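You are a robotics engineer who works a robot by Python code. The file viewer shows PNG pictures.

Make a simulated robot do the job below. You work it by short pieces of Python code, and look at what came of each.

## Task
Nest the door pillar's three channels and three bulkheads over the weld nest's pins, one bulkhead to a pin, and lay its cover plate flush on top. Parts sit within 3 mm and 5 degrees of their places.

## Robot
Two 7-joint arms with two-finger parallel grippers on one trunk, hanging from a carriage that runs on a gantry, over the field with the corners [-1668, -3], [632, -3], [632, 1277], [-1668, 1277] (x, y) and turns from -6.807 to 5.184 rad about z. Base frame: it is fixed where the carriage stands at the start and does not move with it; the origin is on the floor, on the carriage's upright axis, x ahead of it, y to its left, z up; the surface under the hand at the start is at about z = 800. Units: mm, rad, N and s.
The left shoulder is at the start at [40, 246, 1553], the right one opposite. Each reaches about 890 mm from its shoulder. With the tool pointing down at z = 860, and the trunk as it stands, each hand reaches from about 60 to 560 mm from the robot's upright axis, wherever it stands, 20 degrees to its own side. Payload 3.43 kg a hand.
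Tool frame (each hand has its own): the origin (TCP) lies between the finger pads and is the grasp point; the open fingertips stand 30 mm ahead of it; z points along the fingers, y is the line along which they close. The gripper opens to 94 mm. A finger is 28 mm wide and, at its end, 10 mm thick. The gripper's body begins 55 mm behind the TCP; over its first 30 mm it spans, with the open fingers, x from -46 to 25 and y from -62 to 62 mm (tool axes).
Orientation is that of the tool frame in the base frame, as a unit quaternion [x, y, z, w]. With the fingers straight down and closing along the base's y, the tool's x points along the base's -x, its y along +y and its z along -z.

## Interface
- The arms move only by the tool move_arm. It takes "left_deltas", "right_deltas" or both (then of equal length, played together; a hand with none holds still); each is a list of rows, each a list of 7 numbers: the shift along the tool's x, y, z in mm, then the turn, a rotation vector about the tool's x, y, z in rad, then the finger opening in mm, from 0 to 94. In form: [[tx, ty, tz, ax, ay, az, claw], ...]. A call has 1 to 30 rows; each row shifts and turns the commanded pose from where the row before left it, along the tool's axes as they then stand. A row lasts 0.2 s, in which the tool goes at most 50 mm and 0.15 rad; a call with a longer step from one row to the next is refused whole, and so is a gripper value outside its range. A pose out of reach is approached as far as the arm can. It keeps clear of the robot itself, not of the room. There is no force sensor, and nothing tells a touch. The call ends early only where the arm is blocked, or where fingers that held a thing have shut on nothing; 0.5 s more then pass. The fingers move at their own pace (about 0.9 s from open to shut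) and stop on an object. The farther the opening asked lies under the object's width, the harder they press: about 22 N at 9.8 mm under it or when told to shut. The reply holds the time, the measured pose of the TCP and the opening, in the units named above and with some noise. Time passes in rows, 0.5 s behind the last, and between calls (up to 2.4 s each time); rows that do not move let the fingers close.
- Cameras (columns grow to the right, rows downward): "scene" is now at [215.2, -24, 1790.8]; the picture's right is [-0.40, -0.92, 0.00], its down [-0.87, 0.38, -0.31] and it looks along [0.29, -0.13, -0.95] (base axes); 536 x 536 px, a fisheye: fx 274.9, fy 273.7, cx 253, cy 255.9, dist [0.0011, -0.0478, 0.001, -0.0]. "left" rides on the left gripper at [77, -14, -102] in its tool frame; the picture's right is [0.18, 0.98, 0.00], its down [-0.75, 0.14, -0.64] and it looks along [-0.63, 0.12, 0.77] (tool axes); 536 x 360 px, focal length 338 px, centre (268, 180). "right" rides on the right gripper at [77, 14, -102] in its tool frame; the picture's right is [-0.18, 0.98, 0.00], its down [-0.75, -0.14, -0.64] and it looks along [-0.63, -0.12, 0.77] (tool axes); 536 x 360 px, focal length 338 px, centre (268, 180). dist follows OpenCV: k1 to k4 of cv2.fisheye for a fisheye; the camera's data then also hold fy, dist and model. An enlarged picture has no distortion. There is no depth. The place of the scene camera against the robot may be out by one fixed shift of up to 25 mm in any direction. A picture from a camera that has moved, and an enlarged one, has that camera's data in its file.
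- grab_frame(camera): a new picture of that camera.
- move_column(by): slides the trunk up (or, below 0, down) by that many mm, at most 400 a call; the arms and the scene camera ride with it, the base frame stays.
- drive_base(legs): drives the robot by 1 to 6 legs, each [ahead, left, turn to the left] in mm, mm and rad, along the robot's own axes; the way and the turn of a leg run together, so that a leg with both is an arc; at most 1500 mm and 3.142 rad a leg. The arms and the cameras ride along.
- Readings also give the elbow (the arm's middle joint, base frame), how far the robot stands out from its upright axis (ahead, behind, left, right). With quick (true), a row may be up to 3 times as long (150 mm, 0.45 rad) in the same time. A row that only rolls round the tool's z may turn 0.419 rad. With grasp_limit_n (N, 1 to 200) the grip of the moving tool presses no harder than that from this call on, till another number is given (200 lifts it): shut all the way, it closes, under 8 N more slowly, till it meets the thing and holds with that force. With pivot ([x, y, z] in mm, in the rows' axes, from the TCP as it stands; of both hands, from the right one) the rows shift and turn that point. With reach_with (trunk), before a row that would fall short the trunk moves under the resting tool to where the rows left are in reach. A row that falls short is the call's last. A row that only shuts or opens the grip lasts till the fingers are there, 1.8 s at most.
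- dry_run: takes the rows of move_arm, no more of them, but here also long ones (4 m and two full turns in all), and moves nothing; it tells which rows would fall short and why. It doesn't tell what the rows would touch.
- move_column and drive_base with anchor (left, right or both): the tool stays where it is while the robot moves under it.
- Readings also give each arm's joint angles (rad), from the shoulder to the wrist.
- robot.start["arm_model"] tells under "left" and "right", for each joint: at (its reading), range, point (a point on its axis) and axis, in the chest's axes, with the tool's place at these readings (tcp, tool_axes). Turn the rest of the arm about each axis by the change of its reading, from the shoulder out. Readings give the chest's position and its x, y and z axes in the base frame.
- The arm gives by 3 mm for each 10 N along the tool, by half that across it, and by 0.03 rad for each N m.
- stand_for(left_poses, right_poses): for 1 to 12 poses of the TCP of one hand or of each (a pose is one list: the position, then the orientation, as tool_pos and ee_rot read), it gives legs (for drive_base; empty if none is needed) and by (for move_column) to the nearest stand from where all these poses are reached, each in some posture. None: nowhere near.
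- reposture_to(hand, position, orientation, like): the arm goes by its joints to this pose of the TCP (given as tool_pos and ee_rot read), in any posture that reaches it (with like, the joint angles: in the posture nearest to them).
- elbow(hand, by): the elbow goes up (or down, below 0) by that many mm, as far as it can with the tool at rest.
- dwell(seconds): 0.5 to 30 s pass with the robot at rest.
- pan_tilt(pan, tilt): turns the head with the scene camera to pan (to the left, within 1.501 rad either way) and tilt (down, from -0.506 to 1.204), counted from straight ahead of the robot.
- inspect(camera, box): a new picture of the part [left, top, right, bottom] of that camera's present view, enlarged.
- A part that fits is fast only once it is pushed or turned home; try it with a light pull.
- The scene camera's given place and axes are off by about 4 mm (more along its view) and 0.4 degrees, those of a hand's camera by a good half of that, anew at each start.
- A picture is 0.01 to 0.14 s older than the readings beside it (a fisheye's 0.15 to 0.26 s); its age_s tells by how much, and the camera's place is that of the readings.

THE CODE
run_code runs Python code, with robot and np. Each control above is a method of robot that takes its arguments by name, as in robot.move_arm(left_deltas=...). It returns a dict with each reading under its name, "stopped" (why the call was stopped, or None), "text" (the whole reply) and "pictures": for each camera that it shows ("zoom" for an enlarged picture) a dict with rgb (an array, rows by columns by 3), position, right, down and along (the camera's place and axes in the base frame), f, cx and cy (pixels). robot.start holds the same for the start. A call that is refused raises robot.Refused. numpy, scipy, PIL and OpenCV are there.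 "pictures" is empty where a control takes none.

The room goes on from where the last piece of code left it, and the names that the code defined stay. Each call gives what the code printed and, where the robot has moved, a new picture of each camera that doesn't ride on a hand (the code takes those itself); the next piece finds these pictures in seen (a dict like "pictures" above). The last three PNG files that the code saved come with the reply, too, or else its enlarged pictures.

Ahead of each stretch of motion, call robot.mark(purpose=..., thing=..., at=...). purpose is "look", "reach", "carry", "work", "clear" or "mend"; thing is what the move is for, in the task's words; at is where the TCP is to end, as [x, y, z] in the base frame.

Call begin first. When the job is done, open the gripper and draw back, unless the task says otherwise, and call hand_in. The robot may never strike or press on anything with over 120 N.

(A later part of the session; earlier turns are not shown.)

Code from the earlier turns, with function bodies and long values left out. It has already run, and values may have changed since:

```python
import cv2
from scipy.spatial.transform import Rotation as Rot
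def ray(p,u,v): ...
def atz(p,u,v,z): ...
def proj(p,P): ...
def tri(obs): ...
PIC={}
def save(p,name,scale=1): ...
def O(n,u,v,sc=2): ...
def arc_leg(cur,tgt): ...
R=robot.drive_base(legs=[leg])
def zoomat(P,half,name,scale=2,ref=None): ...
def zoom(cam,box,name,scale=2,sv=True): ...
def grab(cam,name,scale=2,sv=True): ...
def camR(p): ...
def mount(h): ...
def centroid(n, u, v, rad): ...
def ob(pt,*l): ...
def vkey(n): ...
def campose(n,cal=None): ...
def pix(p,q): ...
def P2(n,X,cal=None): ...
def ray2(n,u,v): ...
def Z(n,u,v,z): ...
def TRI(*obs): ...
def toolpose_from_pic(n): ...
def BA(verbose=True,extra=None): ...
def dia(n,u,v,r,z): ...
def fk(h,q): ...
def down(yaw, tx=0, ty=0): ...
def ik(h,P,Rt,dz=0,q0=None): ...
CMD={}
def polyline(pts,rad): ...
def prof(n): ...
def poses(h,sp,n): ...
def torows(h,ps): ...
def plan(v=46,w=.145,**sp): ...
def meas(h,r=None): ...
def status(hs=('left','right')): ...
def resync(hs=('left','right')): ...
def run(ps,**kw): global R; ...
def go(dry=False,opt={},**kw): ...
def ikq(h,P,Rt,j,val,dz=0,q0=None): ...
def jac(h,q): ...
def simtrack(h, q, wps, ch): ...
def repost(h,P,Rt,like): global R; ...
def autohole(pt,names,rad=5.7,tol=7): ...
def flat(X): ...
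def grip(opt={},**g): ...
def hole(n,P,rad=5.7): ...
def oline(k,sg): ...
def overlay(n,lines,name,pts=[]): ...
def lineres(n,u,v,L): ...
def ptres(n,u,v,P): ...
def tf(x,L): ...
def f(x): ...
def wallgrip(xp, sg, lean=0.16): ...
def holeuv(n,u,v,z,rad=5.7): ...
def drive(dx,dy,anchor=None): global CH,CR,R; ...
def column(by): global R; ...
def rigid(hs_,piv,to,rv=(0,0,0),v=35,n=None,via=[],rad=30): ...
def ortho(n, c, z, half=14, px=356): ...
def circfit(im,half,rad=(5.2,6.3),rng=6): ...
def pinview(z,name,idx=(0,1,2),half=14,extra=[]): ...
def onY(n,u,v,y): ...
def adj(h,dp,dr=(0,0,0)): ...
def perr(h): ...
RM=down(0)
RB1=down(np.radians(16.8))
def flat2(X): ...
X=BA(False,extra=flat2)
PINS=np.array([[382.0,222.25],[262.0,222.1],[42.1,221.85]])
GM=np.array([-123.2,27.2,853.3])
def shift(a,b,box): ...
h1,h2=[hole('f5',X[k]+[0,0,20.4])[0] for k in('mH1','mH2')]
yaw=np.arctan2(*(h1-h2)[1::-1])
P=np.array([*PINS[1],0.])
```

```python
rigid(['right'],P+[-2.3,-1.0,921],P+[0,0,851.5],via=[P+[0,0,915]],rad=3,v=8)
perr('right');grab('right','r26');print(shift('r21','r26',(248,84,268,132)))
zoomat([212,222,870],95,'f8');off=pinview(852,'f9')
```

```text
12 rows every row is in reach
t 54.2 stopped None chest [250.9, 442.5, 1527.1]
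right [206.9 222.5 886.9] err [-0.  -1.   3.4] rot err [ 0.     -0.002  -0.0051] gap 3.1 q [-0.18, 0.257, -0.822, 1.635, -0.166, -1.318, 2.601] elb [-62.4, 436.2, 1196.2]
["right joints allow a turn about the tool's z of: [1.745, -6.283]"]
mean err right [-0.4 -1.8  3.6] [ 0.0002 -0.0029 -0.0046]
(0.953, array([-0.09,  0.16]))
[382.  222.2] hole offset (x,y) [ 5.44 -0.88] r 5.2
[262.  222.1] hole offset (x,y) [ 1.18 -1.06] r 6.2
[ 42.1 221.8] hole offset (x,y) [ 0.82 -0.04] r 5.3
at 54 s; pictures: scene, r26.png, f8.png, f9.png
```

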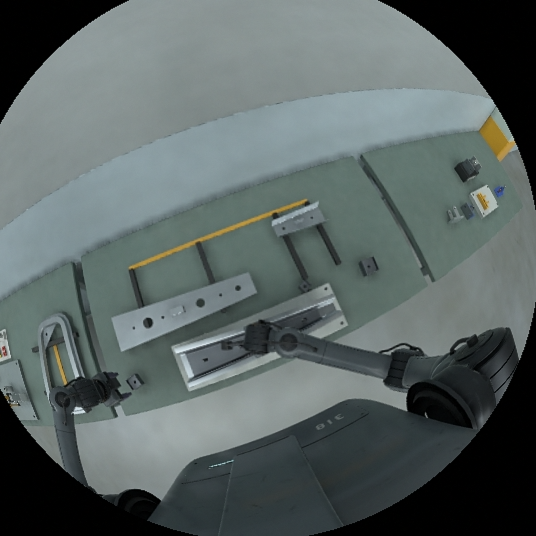

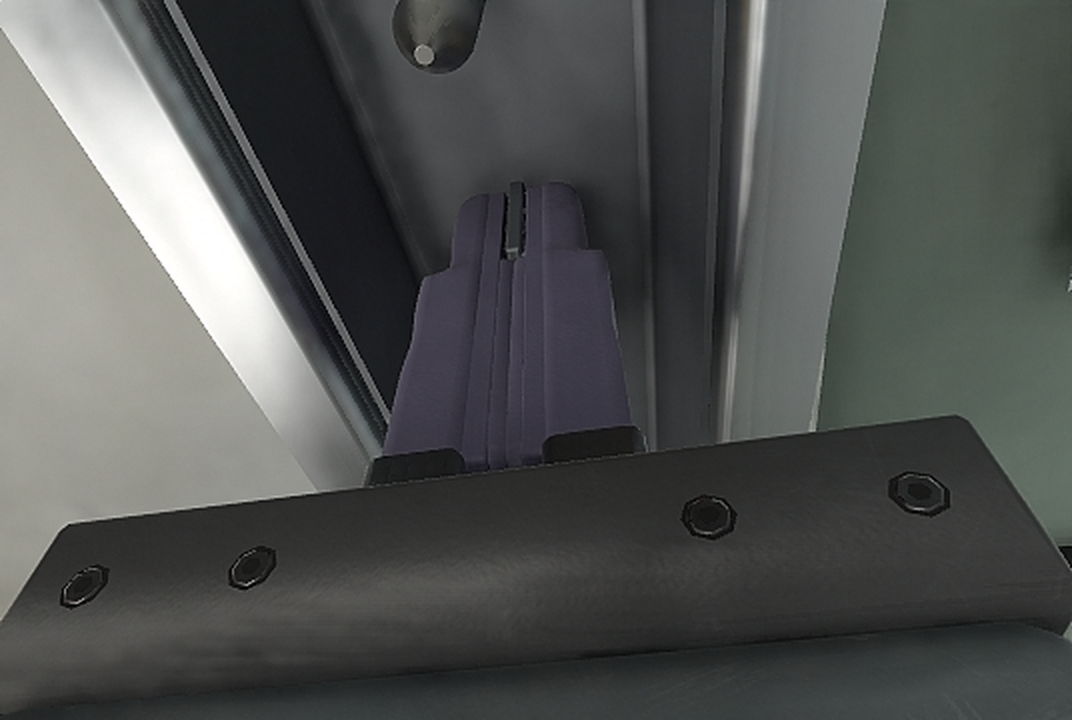

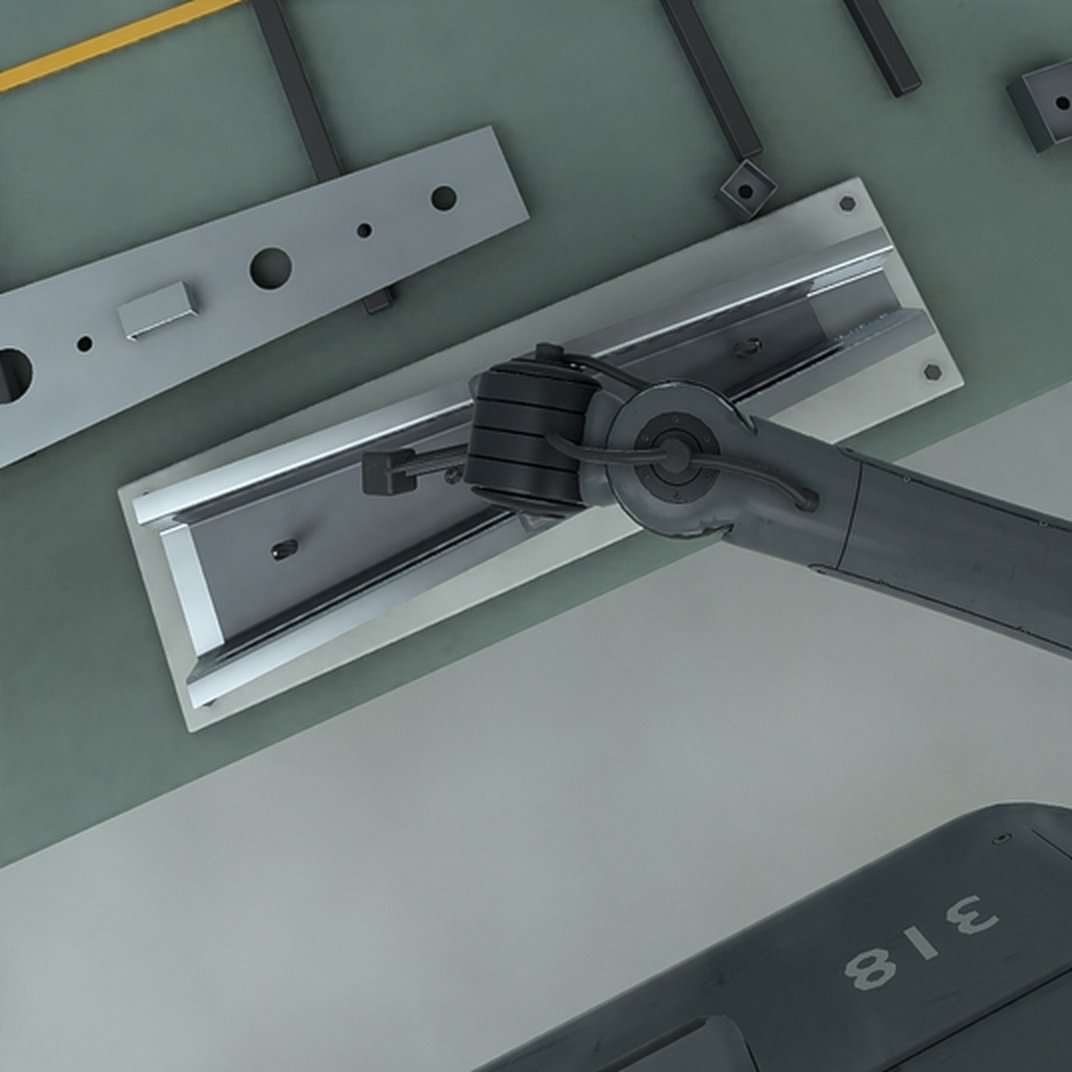

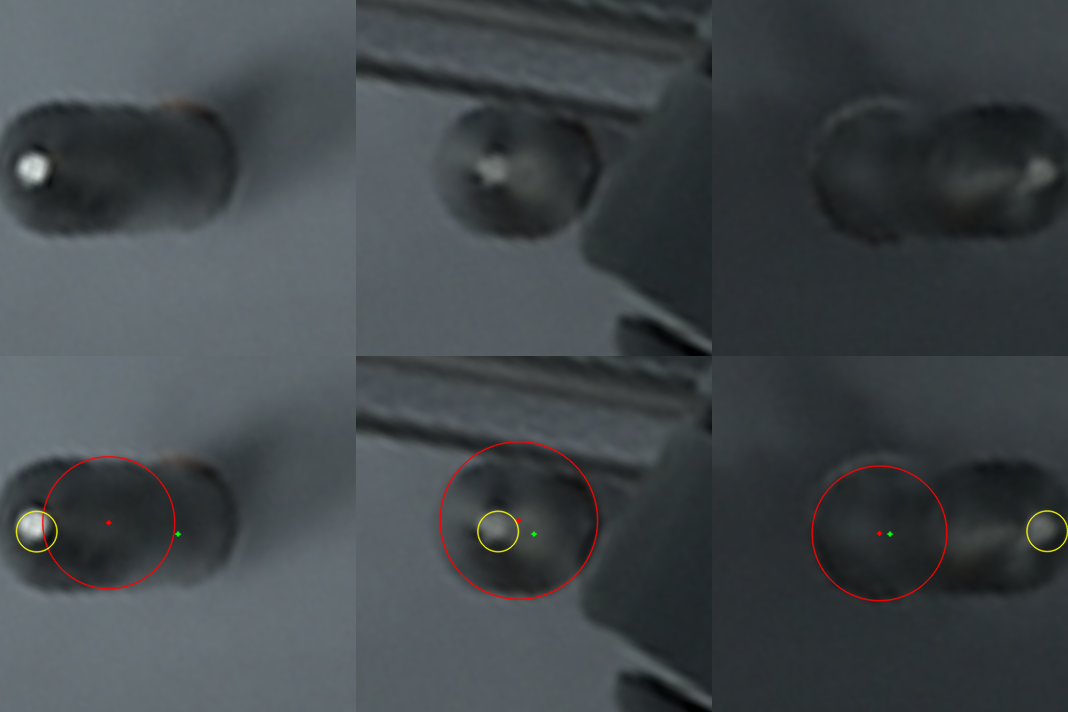

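```python
GS=np.array([-102,-112.6,854.]);CH=np.array([251,442.3,1553.7])
B3c=np.array([Z('e4',u,v,833.5) for u,v in[(789,598),(890,566),(938,663),(839,696)]]);print(B3c.round(1),B3c.mean(0))
B3c=np.array([Z('b5',u,v,833.5) for u,v in[(657,699),(867,628),(969,844),(757,917)]]);print(B3c.round(1),B3c.mean(0))
dz=-71
q=simtrack('right',R['right_joint angles'],[([207,222,950],down(0),-26),(GS+[0,0,95],down(0),-26),(GS,down(0),dz),(GS+[20,20,100],down(.2),dz),([-10,-30,958],down(.8),dz),([110,55,958],down(1.57),dz),([220,140,958],down(2.4),dz),([322,222,955],down(3.14),dz),([322,222,887],down(3.14),dz)],CH)
q=simtrack('right',q,[([322,222,955],down(3.14),dz),([-281,148,900],down(3.07),dz),([-281,148,845],down(3.07),dz),([-250,150,965],down(3.07),dz),([60,190,965],down(2.3),dz),([382,222,965],down(1.57),dz),([382,222,897],down(1.57),dz)],CH)
simtrack('left',R['left_joint angles'],[([672,219,845],RB1,dz),([672,219,965],RB1,dz),([262,222,965],down(-1.57),dz),([262,222,897],down(-1.57),dz)],CH)
simtrack('left',R['left_joint angles'],[([672,219,845],RB1,dz),([672,219,965],RB1,dz),([262,222,965],down(1.57),dz),([262,222,897],down(1.57),dz)],CH)
```

```text
[[-253.2  117.5  833.5]
 [-310.2  122.3  833.5]
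 [-305.8  176.7  833.5]
 [-250.5  172.5  833.5]] [-279.90209019  147.27189824  833.5       ]
[[-254.6  116.9  833.5]
 [-310.6  120.7  833.5]
 [-306.3  177.3  833.5]
 [-250.5  173.4  833.5]] [-280.51858379  147.06848211  833.5       ]
   right [207 222 950] -26 [-0.24  0.26 -0.77  1.85 -0.2  -1.49  2.58] minq2 0.26 err 0.0 [ -63.  455. 1199.]
   right [-102. -113.  949.] -26 [ 0.45  0.19  0.15  0.9  -0.47 -1.35  1.83] minq2 0.02 err 0.0 [ -59.  225. 1242.]
   right [-102. -113.  854.] -71 [ 0.54  0.2   0.06  0.62 -0.36 -1.15  1.77] minq2 0.19 err 0.0 [ -62.  201. 1214.]
   right [-82. -93. 954.] -71 [ 0.36  0.11  0.27  1.19 -0.67 -1.56  1.77] minq2 0.11 err 0.0 [ -37.  252. 1179.]
   right [-10 -30 958] -71 [ 0.2  -0.03  0.29  1.44 -1.   -1.67  1.51] minq2 -0.03 err 0.0 [   9.  303. 1156.]
   right [110  55 958] -71 [ 0.01 -0.19  0.13  1.64 -1.32 -1.77  1.21] minq2 -0.19 err 0.0 [  67.  365. 1150.]
   right [220 140 958] -71 [-0.13 -0.22 -0.19  1.68 -1.47 -1.82  0.82] minq2 -0.24 err 0.2 [  87.  412. 1153.]
   right [322 222 955] -71 [-0.11 -0.19 -0.61  1.58 -1.47 -1.79  0.52] minq2 -0.22 err 0.1 [  86.  411. 1152.]
   right [322 222 887] -71 [ 0.22  0.05 -1.11  1.41 -1.14 -1.33  0.67] minq2 -0.18 err 0.0 [  19.  310. 1154.]
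   right [322 222 955] -71 [-0.11 -0.19 -0.62  1.58 -1.47 -1.79  0.52] minq2 -0.19 err 0.0 [  86.  411. 1152.]
   right [-281  148  900] -71 [-0.1   0.31  0.76  1.35 -1.3  -1.27 -0.96] minq2 -0.16 err 0.0 [-118.  406. 1166.]
   right [-281  148  845] -71 [-0.15  0.37  0.57  1.21 -0.97 -1.09 -1.13] minq2 0.31 err 0.0 [-134.  415. 1173.]
   right [-250  150  965] -71 [ 0.26 -0.1   1.33  1.64 -1.46 -1.84 -1.35] minq2 -0.10 err 0.0 [  11.  305. 1155.]
   right [ 60 190 965] -71 [-0.37 -0.31  0.32  2.04 -1.47 -1.73  0.34] minq2 -0.40 err 0.1 [  99.  490. 1169.]
   right [382 222 965] -71 [-0.   -0.21 -0.82  1.48 -1.15 -1.73  1.99] minq2 -0.29 err 0.0 [  98.  379. 1156.]
   right [382 222 897] -71 [ 0.21 -0.1  -1.1   1.29 -0.97 -1.4   2.07] minq2 -0.20 err 0.0 [  68.  316. 1159.]
   left [672 219 845] -71 [-0.41  0.77 -0.14  1.6  -0.9  -0.74 -0.08] minq2 0.77 err 0.0 [ 729.  479. 1244.]
   left [672 219 965] -71 [-0.52  0.92  0.09  1.97 -1.3  -0.71  0.37] minq2 0.77 err 0.0 [ 768.  486. 1291.]
   left [262 222 965] -71 [ 0.82  0.21 -1.69  1.82 -1.47 -0.78  0.04] minq2 0.21 err 5.1 [ 542.  163. 1249.]
   left [262 222 897] -71 [ 0.75  0.22 -1.77  1.63 -1.21 -0.82 -0.25] minq2 0.21 err 0.0 [ 545.  181. 1232.]
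   left [672 219 845] -71 [-0.41  0.77 -0.14  1.6  -0.9  -0.74 -0.08] minq2 0.77 err 0.0 [ 729.  479. 1244.]
   left [672 219 965] -71 [-0.52  0.92  0.09  1.97 -1.3  -0.71  0.37] minq2 0.77 err 0.0 [ 768.  486. 1291.]
   left [262 222 965] -71 [ 0.76  0.22 -1.62  1.81 -1.47 -0.83  3.  ] minq2 0.22 err 16.2 [ 544.  176. 1237.]
   left [262 222 897] -71 [ 0.69  0.24 -1.68  1.63 -1.24 -0.87  2.84] minq2 0.22 err 0.0 [ 550.  196. 1220.]
at 54 s; pictures: none, as the robot has not moved
```

```python
q0=[0.54,0.2,0.06,0.62,-0.36,-1.15,1.77]
for dz in(0,29):
  for f in(1,.6):
    print(dz,f);A=GS+[0,0,100];Bp=np.array([322,222,954.])
    q=simtrack('right',q0,[(A+(Bp-A)*t,down(min(1,t/f)*3.14),dz) for t in(0,.25,.5,.75,1)]+[([322,222,887],down(3.14),dz)],CH)
```

```text
0 1
   right [-102. -113.  954.] 0 [ 0.48  0.2   0.11  0.8  -0.43 -1.27  1.81] minq2 0.20 err 0.0 [ -61.  218. 1273.]
   right [  4. -29. 954.] 0 [ 0.2   0.15 -0.02  1.22 -0.81 -1.36  1.6 ] minq2 0.15 err 0.0 [ -43.  299. 1232.]
   right [110.  55. 954.] 0 [ 0.09  0.17 -0.32  1.43 -1.06 -1.35  1.37] minq2 0.15 err 0.0 [ -42.  337. 1222.]
   right [216. 138. 954.] 0 [ 0.14  0.19 -0.74  1.49 -1.14 -1.32  1.1 ] minq2 0.17 err 0.0 [ -35.  328. 1223.]
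   right [322. 222. 954.] 0 [ 0.28  0.05 -1.17  1.39 -1.16 -1.27  0.75] minq2 0.05 err 0.0 [  18.  294. 1230.]
   right [322 222 887] 0 [ 0.37  0.04 -1.41  1.18 -0.82 -1.05  0.59] minq2 0.04 err 0.0 [  24.  271. 1239.]
0 0.6
   right [-102. -113.  954.] 0 [ 0.48  0.2   0.11  0.8  -0.43 -1.27  1.81] minq2 0.20 err 0.0 [ -61.  218. 1273.]
   right [  4. -29. 954.] 0 [ 0.26  0.23 -0.13  1.17 -1.01 -1.27  1.34] minq2 0.20 err 0.0 [ -66.  281. 1242.]
   right [110.  55. 954.] 0 [ 0.26  0.32 -0.61  1.38 -1.24 -1.13  0.73] minq2 0.24 err 0.0 [ -84.  287. 1245.]
   right [216. 138. 954.] 0 [ 0.26  0.23 -0.9   1.46 -1.24 -1.21  0.53] minq2 0.23 err 0.0 [ -48.  294. 1234.]
   right [322. 222. 954.] 0 [ 0.21  0.05 -1.1   1.41 -1.07 -1.34  0.6 ] minq2 0.05 err 0.0 [  17.  315. 1224.]
   right [322 222 887] 0 [ 0.32  0.05 -1.34  1.19 -0.77 -1.1   0.49] minq2 0.05 err 0.0 [  21.  285. 1233.]
29 1
   right [-102. -113.  954.] 29 [ 0.54  0.2   0.06  0.62 -0.36 -1.15  1.76] minq2 0.20 err 0.0 [ -62.  201. 1314.]
   right [  4. -29. 954.] 29 [ 0.23  0.19 -0.12  1.12 -0.73 -1.25  1.59] minq2 0.19 err 0.0 [ -53.  291. 1265.]
   right [110.  55. 954.] 29 [ 0.13  0.23 -0.45  1.34 -0.92 -1.23  1.34] minq2 0.19 err 0.0 [ -59.  325. 1257.]
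   right [216. 138. 954.] 29 [ 0.2   0.23 -0.88  1.41 -0.97 -1.21  1.04] minq2 0.23 err 0.0 [ -47.  312. 1258.]
   right [322. 222. 954.] 29 [ 0.33  0.06 -1.29  1.31 -0.99 -1.17  0.68] minq2 0.06 err 0.0 [  16.  280. 1264.]
   right [322 222 887] 29 [ 0.38  0.01 -1.48  1.05 -0.71 -0.96  0.53] minq2 0.01 err 0.0 [  37.  269. 1270.]
29 0.6
   right [-102. -113.  954.] 29 [ 0.54  0.2   0.06  0.62 -0.36 -1.15  1.76] minq2 0.20 err 0.0 [ -62.  201. 1314.]
   right [  4. -29. 954.] 29 [ 0.3   0.27 -0.26  1.07 -0.9  -1.15  1.31] minq2 0.21 err 0.0 [ -76.  272. 1277.]
   right [110.  55. 954.] 29 [ 0.32  0.36 -0.76  1.3  -1.08 -1.02  0.68] minq2 0.28 err 0.0 [ -93.  274. 1281.]
   right [216. 138. 954.] 29 [ 0.32  0.27 -1.05  1.39 -1.06 -1.1   0.47] minq2 0.27 err 0.0 [ -55.  277. 1271.]
   right [322. 222. 954.] 29 [ 0.26  0.07 -1.21  1.33 -0.92 -1.23  0.53] minq2 0.07 err 0.0 [  13.  300. 1257.]
   right [322 222 887] 29 [ 0.33  0.02 -1.4   1.07 -0.66 -1.01  0.42] minq2 0.02 err 0.0 [  33.  283. 1264.]
at 54 s; pictures: none, as the robot has not moved
```

```python
pr=CMD['right']['p'].copy()
robot.mark(purpose='clear',thing='middle channel',at=(pr+[0,0,70]).tolist())
grip(right=18);perr('right');grab('right','r27',sv=False)
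adj('right',[.3,-1.2,2.0],[-.002,-.003,-.002]);pr=CMD['right']['p'].copy()
robot.mark(purpose='reach',thing='short channel',at=GS.tolist())
go(right=dict(via=[pr+[0,0,68]],p=GS+[0,0,95],R=down(0),rad=30,rs=(.2,1)))
column(-45)
grab('right','r28');zoomat([212,222,870],95,'g0');perr('right')
```

```text
t 56.0 stopped None chest [251.1, 442.3, 1527.0]
right [205.9 221.9 885.3] err [-1.  -1.6  1.8] rot err [ 0.     -0.002  -0.0051] gap 18.1 q [-0.182, 0.258, -0.824, 1.634, -0.164, -1.316, 2.599] elb [-62.4, 436.2, 1196.2]
["right joints allow a turn about the tool's z of: [1.745, -6.283]"]
mean err right [-0.6 -1.5  1.7] [-0.0002 -0.0033 -0.0042]
14 rows; dry: every row is in reach
t 59.3 stopped None chest [251.1, 442.3, 1527.2]
right [-104.9 -114.5  949.6] err [-2.9 -1.9  0.6] rot err [-0.    -0.006  0.002] gap 18.1 q [0.447, 0.178, 0.169, 0.908, -0.436, -1.361, 1.785] elb [-55.4, 227.2, 1241.8]
["right joints allow a turn about the tool's z of: [4.189, -6.283]"]
t 60.4 stopped None chest [251.0, 441.6, 1481.9]
left [673.  217.5 911.7] err [ 0.8 -2.  -0.3] rot err [-0.0037 -0.0026 -0.0021] gap 65.4 q [-0.482, 0.84, 0.0, 1.808, -1.127, -0.754, 0.145] elb [750.2, 490.5, 1267.1]
right [-103.5 -112.4  905.2] err [-1.5  0.2  1.2] rot err [-0.    -0.004  0.   ] gap 18.1 q [0.443, 0.178, 0.169, 0.911, -0.443, -1.361, 1.792] elb [-58.0, 226.6, 1197.9]
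mean err right [-1.9  0.5  0.5] [-0.0005 -0.0052 -0.0005]
at 60 s; pictures: scene, r28.png, g0.png
```

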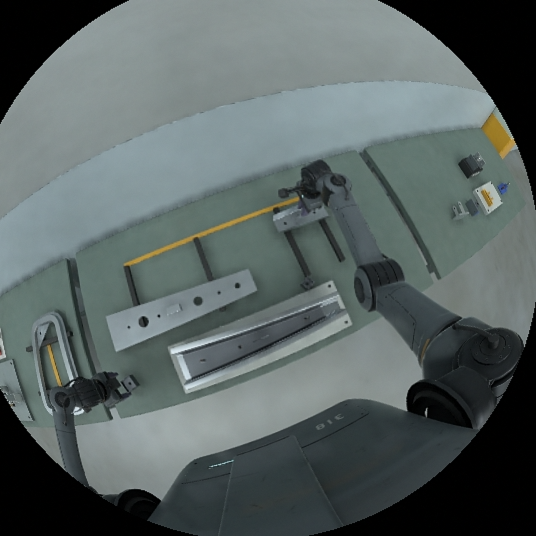

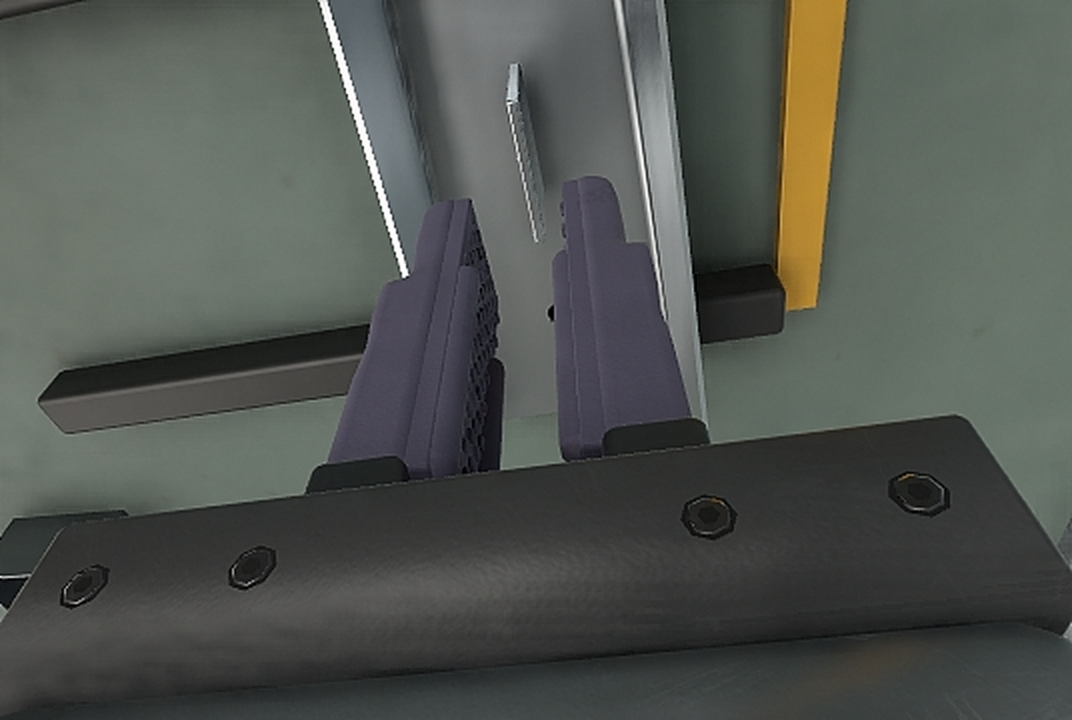

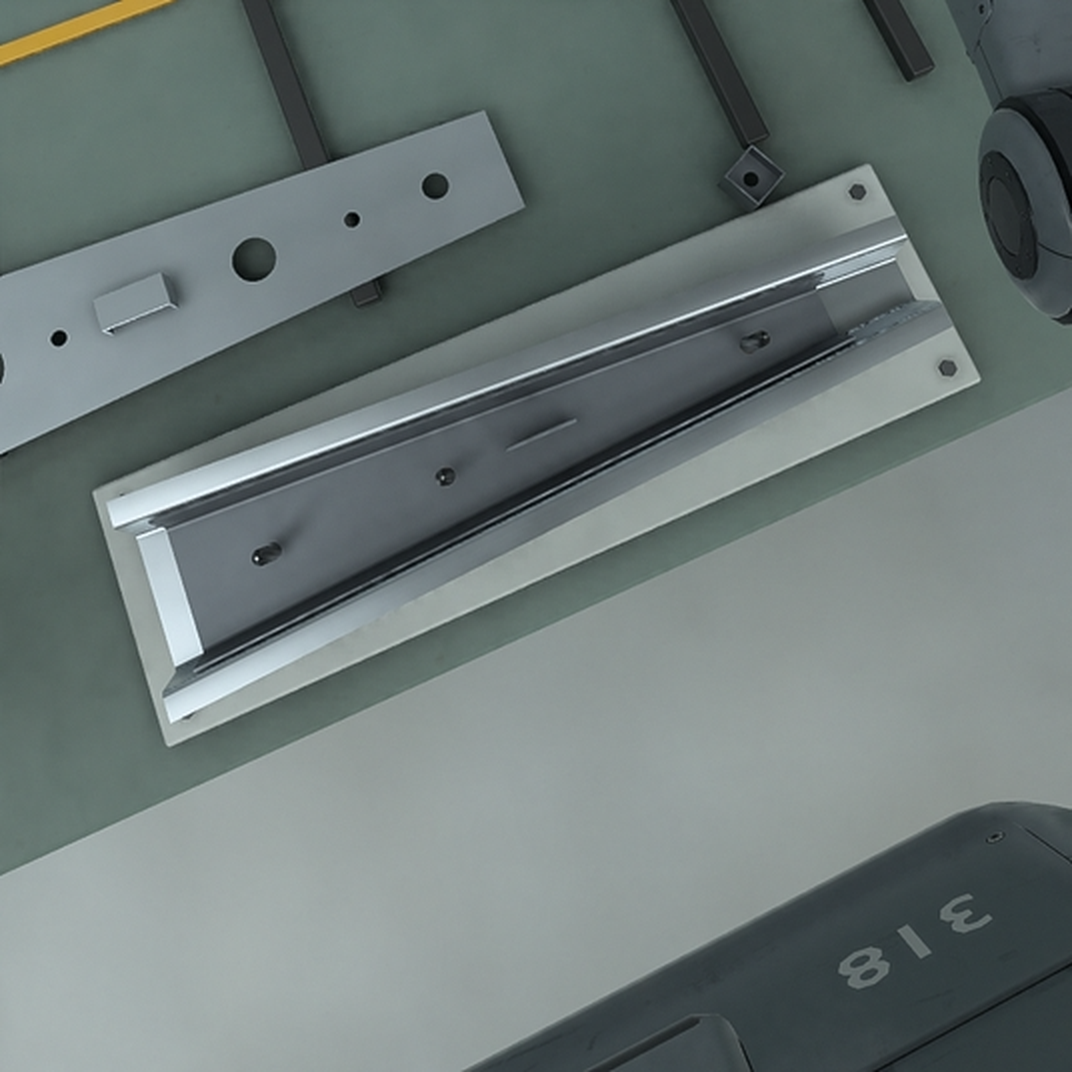

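```python
grab('right','r28',sv=False)
print(Z('r28',515,64,821.6),TRI(('r28',511,104),('b4',441,586)),TRI(('r28',539,241),('b4',574,537)))
perr('right');adj('right',[-1.9,-.2,.7],[-.001,-.005,0])
GS=np.array([-101,-112.6,855.5])
go(right=dict(p=GS,R=down(0),rs=(0,.4)),v=16);perr('right')
grip(right=0);perr('right')
grab('right','r29',sv=False);zoomat([-100,-112,835],45,'g1')
print([hole('g1',X[k])[0] for k in('sH2',)])
robot.mark(purpose='carry',thing='short channel',at=[321,222,888])
assert 2<R['right_finger_gap']<8
column(85)
grab('right','r30');zoomat([-100,-112,920],45,'g2');perr('right');print(shift('r29','r30',(245,60,270,120)))
```

```text
[ -80.6077912  -112.49259658  821.6       ] [ -80.80113379 -112.03908505  849.83468303] [-117.3755559  -111.82873475  848.77336924]
mean err right [-1.9  0.5  0.5] [-0.0005 -0.0052 -0.0005]
4 rows; dry: every row is in reach
t 61.7 stopped None chest [250.9, 441.7, 1481.9]
right [-102.1 -112.8  857.3] err [-1.1 -0.2  1.8] rot err [ 0.004  0.004 -0.002] gap 18.1 q [0.529, 0.195, 0.07, 0.637, -0.33, -1.168, 1.733] elb [-58.5, 206.7, 1209.8]
["right joints allow a turn about the tool's z of: [2.618, -5.411]"]
mean err right [-0.6 -0.1  0.5] [ 0.0044  0.0029 -0.0014]
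t 62.4 stopped None chest [250.9, 441.5, 1481.9]
right [-102.5 -112.5  857. ] err [-1.5  0.1  1.5] rot err [-0.002  0.008  0.   ] gap 3.1 q [0.517, 0.195, 0.07, 0.66, -0.332, -1.171, 1.738] elb [-59.2, 205.0, 1208.5]
["right joints allow a turn about the tool's z of: [2.618, -5.411]"]
mean err right [-0.9  0.4  1.4] [-0.0023  0.0072 -0.0004]
[array([ -41.61, -111.65,  821.37])]
t 64.0 stopped None chest [250.4, 441.8, 1567.0]
left [673.3 218.4 996.5] err [ 1.1 -1.1 -0.5] rot err [-0.0017 -0.0023 -0.0021] gap 65.4 q [-0.48, 0.84, -0.002, 1.805, -1.122, -0.754, 0.143] elb [747.5, 488.3, 1352.4]
right [-102.1 -112.5  940.8] err [-1.1  0.1  0.3] rot err [0.002 0.006 0.   ] gap 3.0 q [0.525, 0.197, 0.063, 0.644, -0.342, -1.164, 1.749] elb [-59.1, 203.9, 1294.6]
mean err right [-0.7  0.4  0.3] [0.002  0.0047 0.0005]
(0.996, array([0.07, 0.04]))
at 64 s; pictures: scene, g1.png, r30.png, g2.png
```

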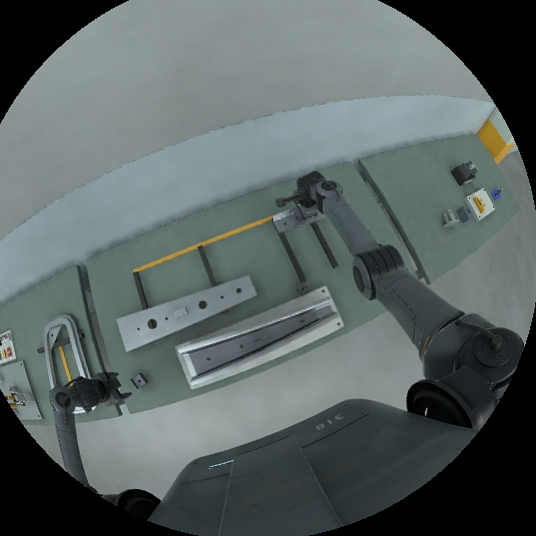

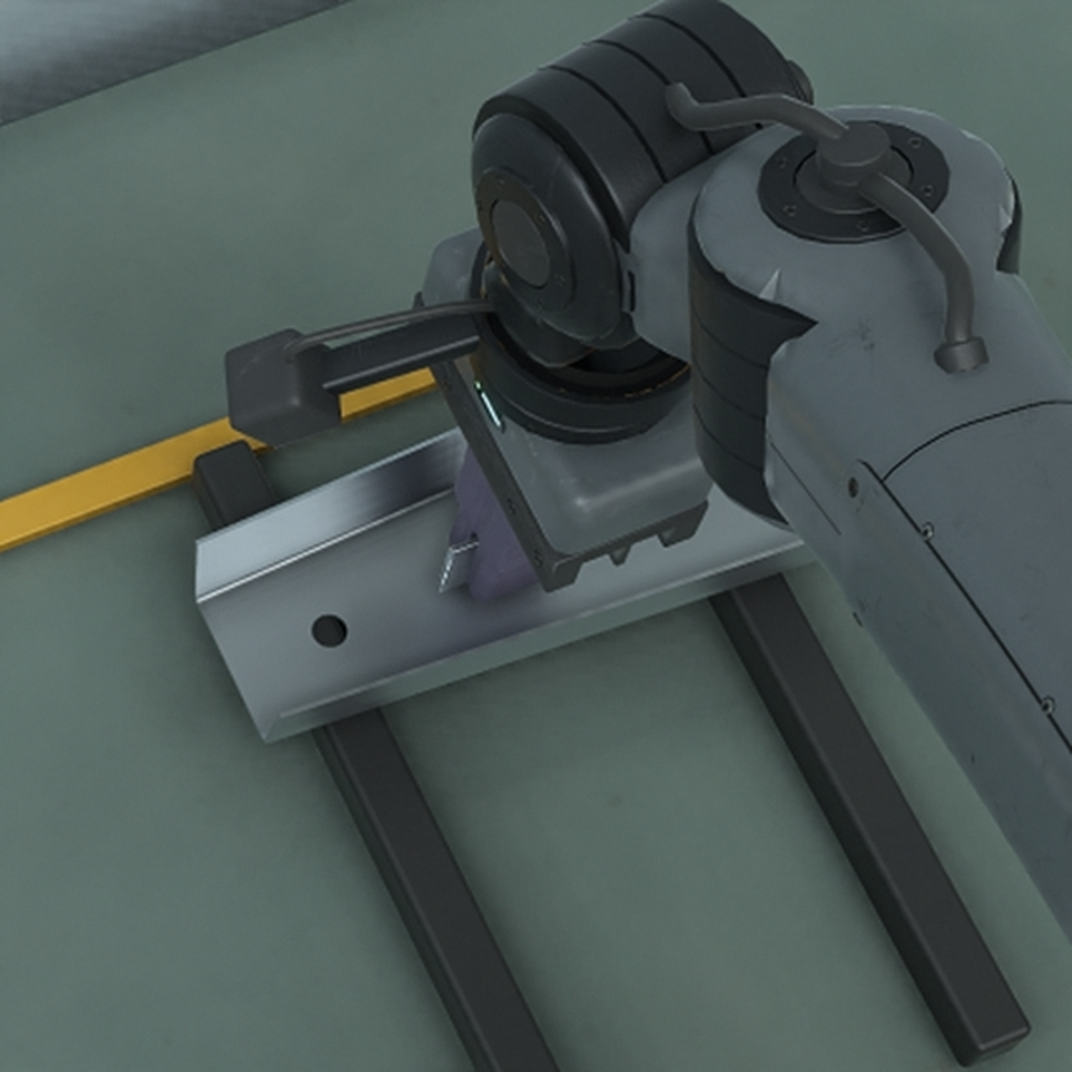

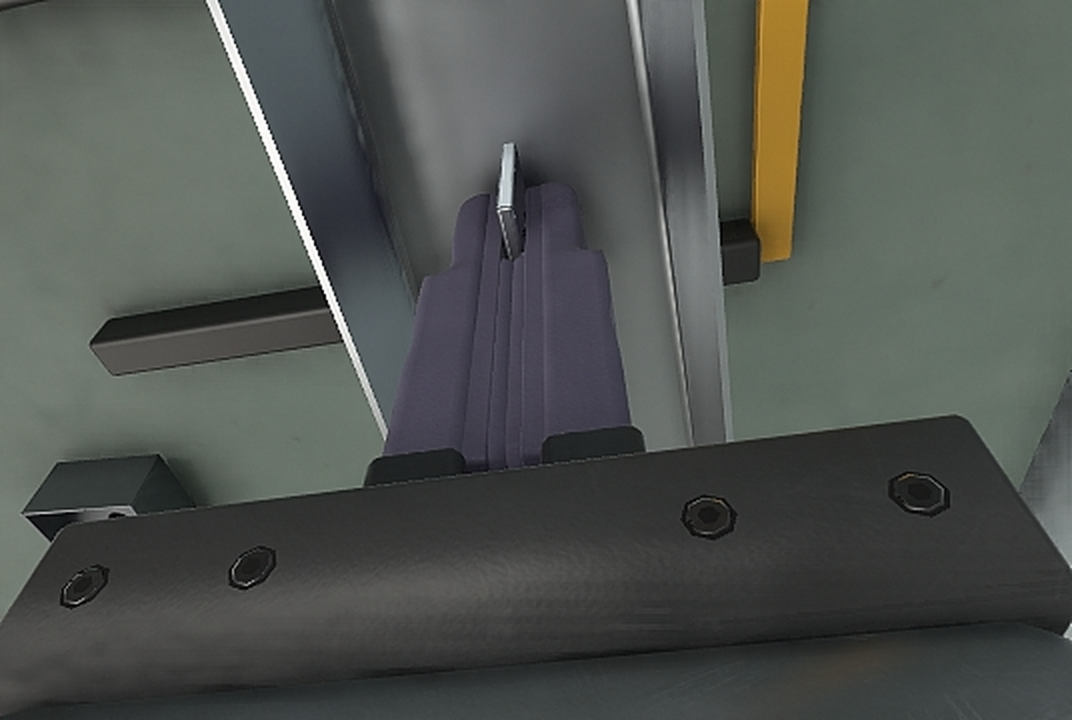

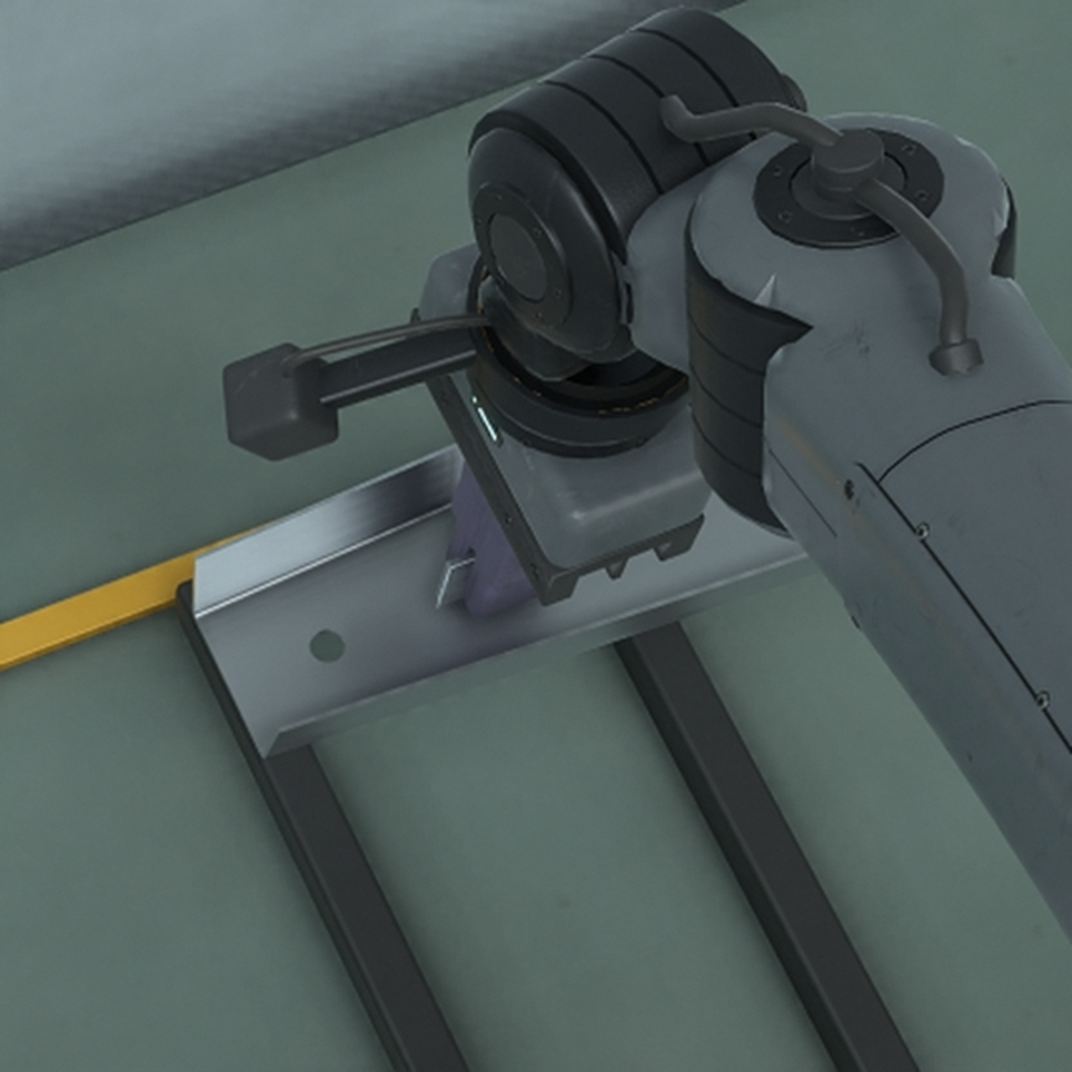

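```python
adj('right',[-.7,.2,.5],[.001,.005,0])
pr=CMD['right']['p'].copy()
R1=Rot.from_rotvec([0,0,np.pi]).as_matrix()@CMD['right']['R']
go(right=dict(via=[pr+[70,55,24]],p=[322,222.2,958],R=R1,rv=np.array([0,0,np.pi]),rs=(0,.97),rad=40),w=.14)
grab('right','r31');zoomat([300,222,922],60,'g3');perr('right');print(shift('r29','r31',(245,60,270,120)))
```

```text
26 rows; dry: every row is in reach
t 69.7 stopped None chest [250.2, 441.6, 1566.9]
right [321.5 222.  957.7] err [-0.5 -0.2 -0.3] rot err [-0.003 -0.001 -0.   ] gap 3.0 q [0.281, 0.065, -1.206, 1.374, -1.066, -1.244, 0.682] elb [12.8, 290.8, 1244.5]
["right joints allow a turn about the tool's z of: [4.538, -4.887]"]
mean err right [-0.6 -0.1 -1.1] [-0.0017 -0.0006 -0.0003]
(0.823, array([2.31, 7.07]))
at 70 s; pictures: scene, r31.png, g3.png
```

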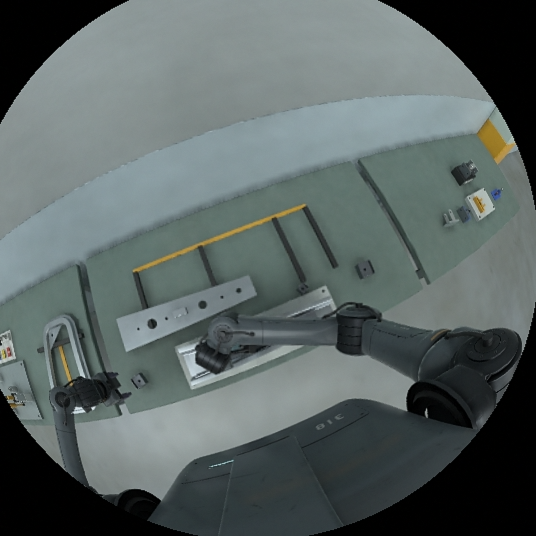

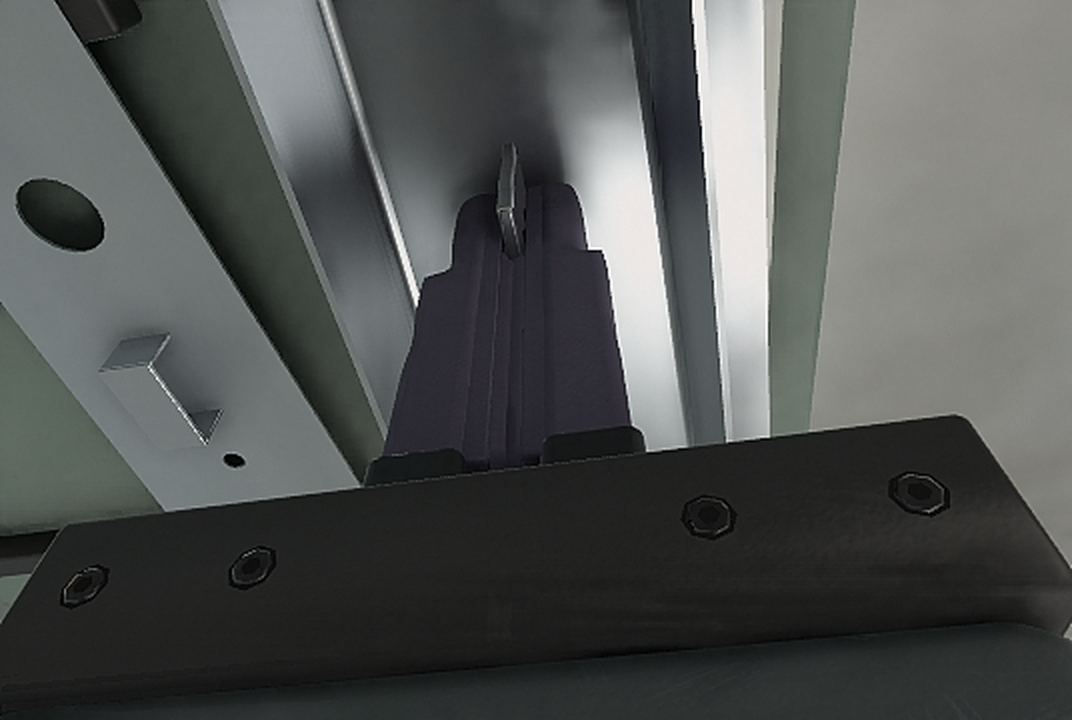

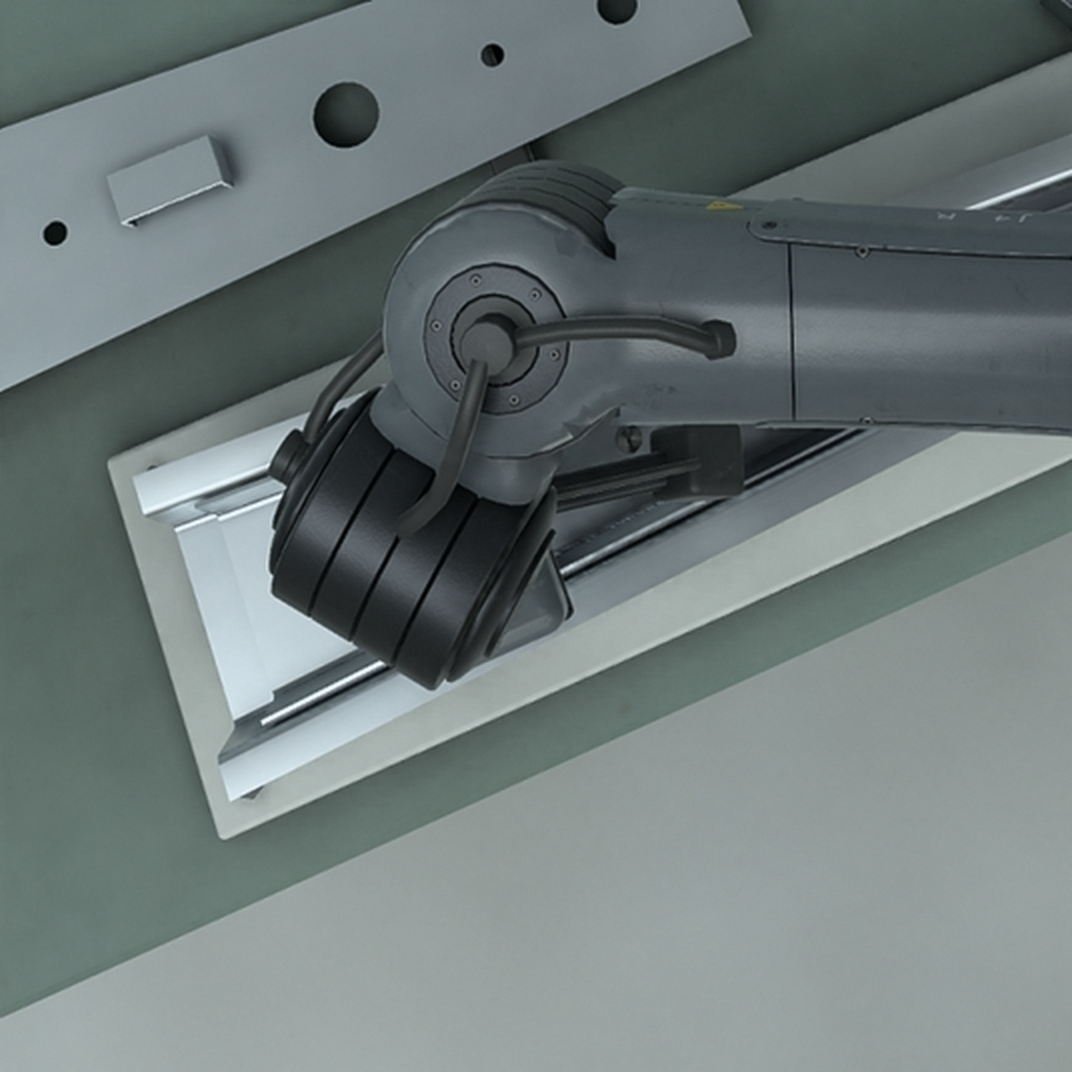

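```python
off=pinview(922,'g4',idx=(1,),extra=[X['cvH3'],X['cvH2']]);perr('right')
zoomat([430,222,930],22,'g5')
```

```text
[262.  222.1] hole offset (x,y) [-0.2  -0.94] r 5.6
[262.1  32.1] hole offset (x,y) [0.64 0.02] r 5.7
[482.   32.4] hole offset (x,y) [ 0.52 -0.16] r 5.7
mean err right [-0.6 -0.1 -1.1] [-0.0017 -0.0006 -0.0003]
at 70 s; pictures: g4.png, g5.png
```

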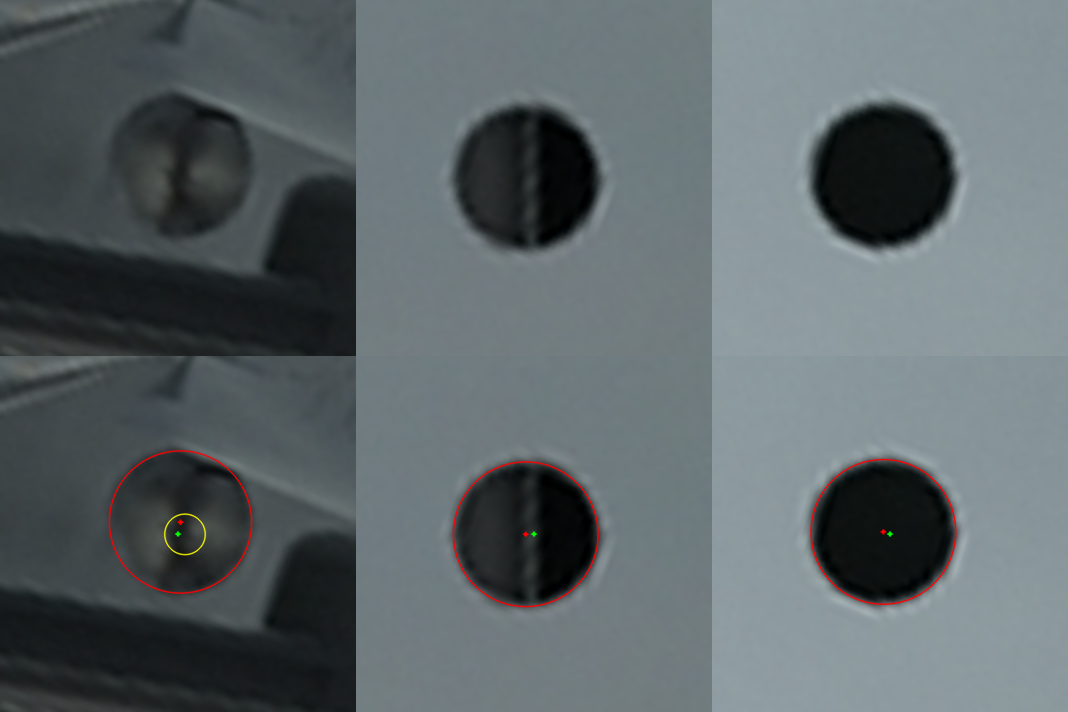

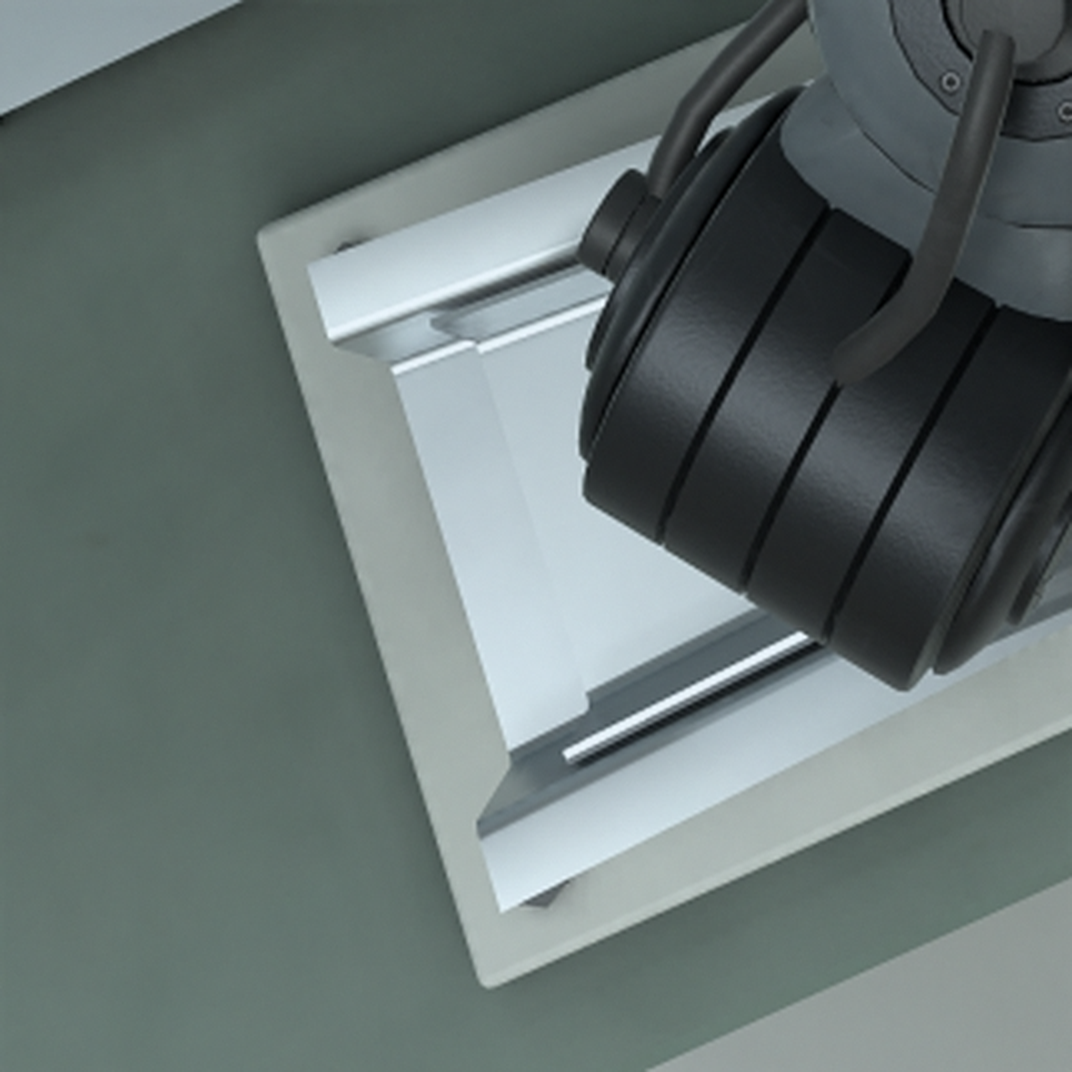

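```python
a,b=Z('g5',432,318,950.5),Z('g5',567,760,950.5);c,d=Z('g5',306,265,891.5),Z('g5',501,912,891.5)
print(a,b,(a+b)/2,c,d,(c+d)/2)
ey=(a+b)[1]/2-222.3;yaw=(ey+0.9)/166;print(ey,yaw)
assert abs(yaw)<.02
rigid(['right'],P+[-.7,-.9,921.7],P+[0,0,853.0],[0,0,0],via=[P+[0,0,916]],rad=3,v=8) if abs(yaw)<.003 else None
if abs(yaw)>=.003:
    Q=Rot.from_rotvec([0,0,-yaw]).as_matrix();pr=CMD['right']['p'];T=P+[0,0,853.0]+Q@(pr-(P+[-.7,-.9,921.7]))
    go(right=dict(via=[T+[0,0,63]],p=T,R=Q@CMD['right']['R'],rs=(0,.1),rad=3),v=8)
perr('right');grab('right','r32');zoomat([300,222,880],60,'g6')
```

```text
[426.40057779 178.65005966 950.5       ] [426.80275414 263.82303923 950.5       ] [426.60166596 221.23654944 950.5       ] [462.21446991 155.20239032 891.5       ] [462.35172762 287.93875426 891.5       ] [462.28309877 221.57057229 891.5       ]
-1.0634505550887354 -0.000984641898124912
12 rows every row is in reach
t 72.3 stopped None chest [250.0, 441.6, 1566.9]
right [322.3 221.5 889.6] err [-0.4 -1.6  0.3] rot err [-0.001 -0.003 -0.002] gap 3.0 q [0.36, 0.035, -1.415, 1.143, -0.752, -1.03, 0.532] elb [25.2, 275.8, 1251.4]
["right joints allow a turn about the tool's z of: [3.316, -4.712]"]
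mean err right [ 0.  -1.1 -0. ] [-0.0013 -0.0029 -0.0018]
at 72 s; pictures: scene, r32.png, g6.png
```

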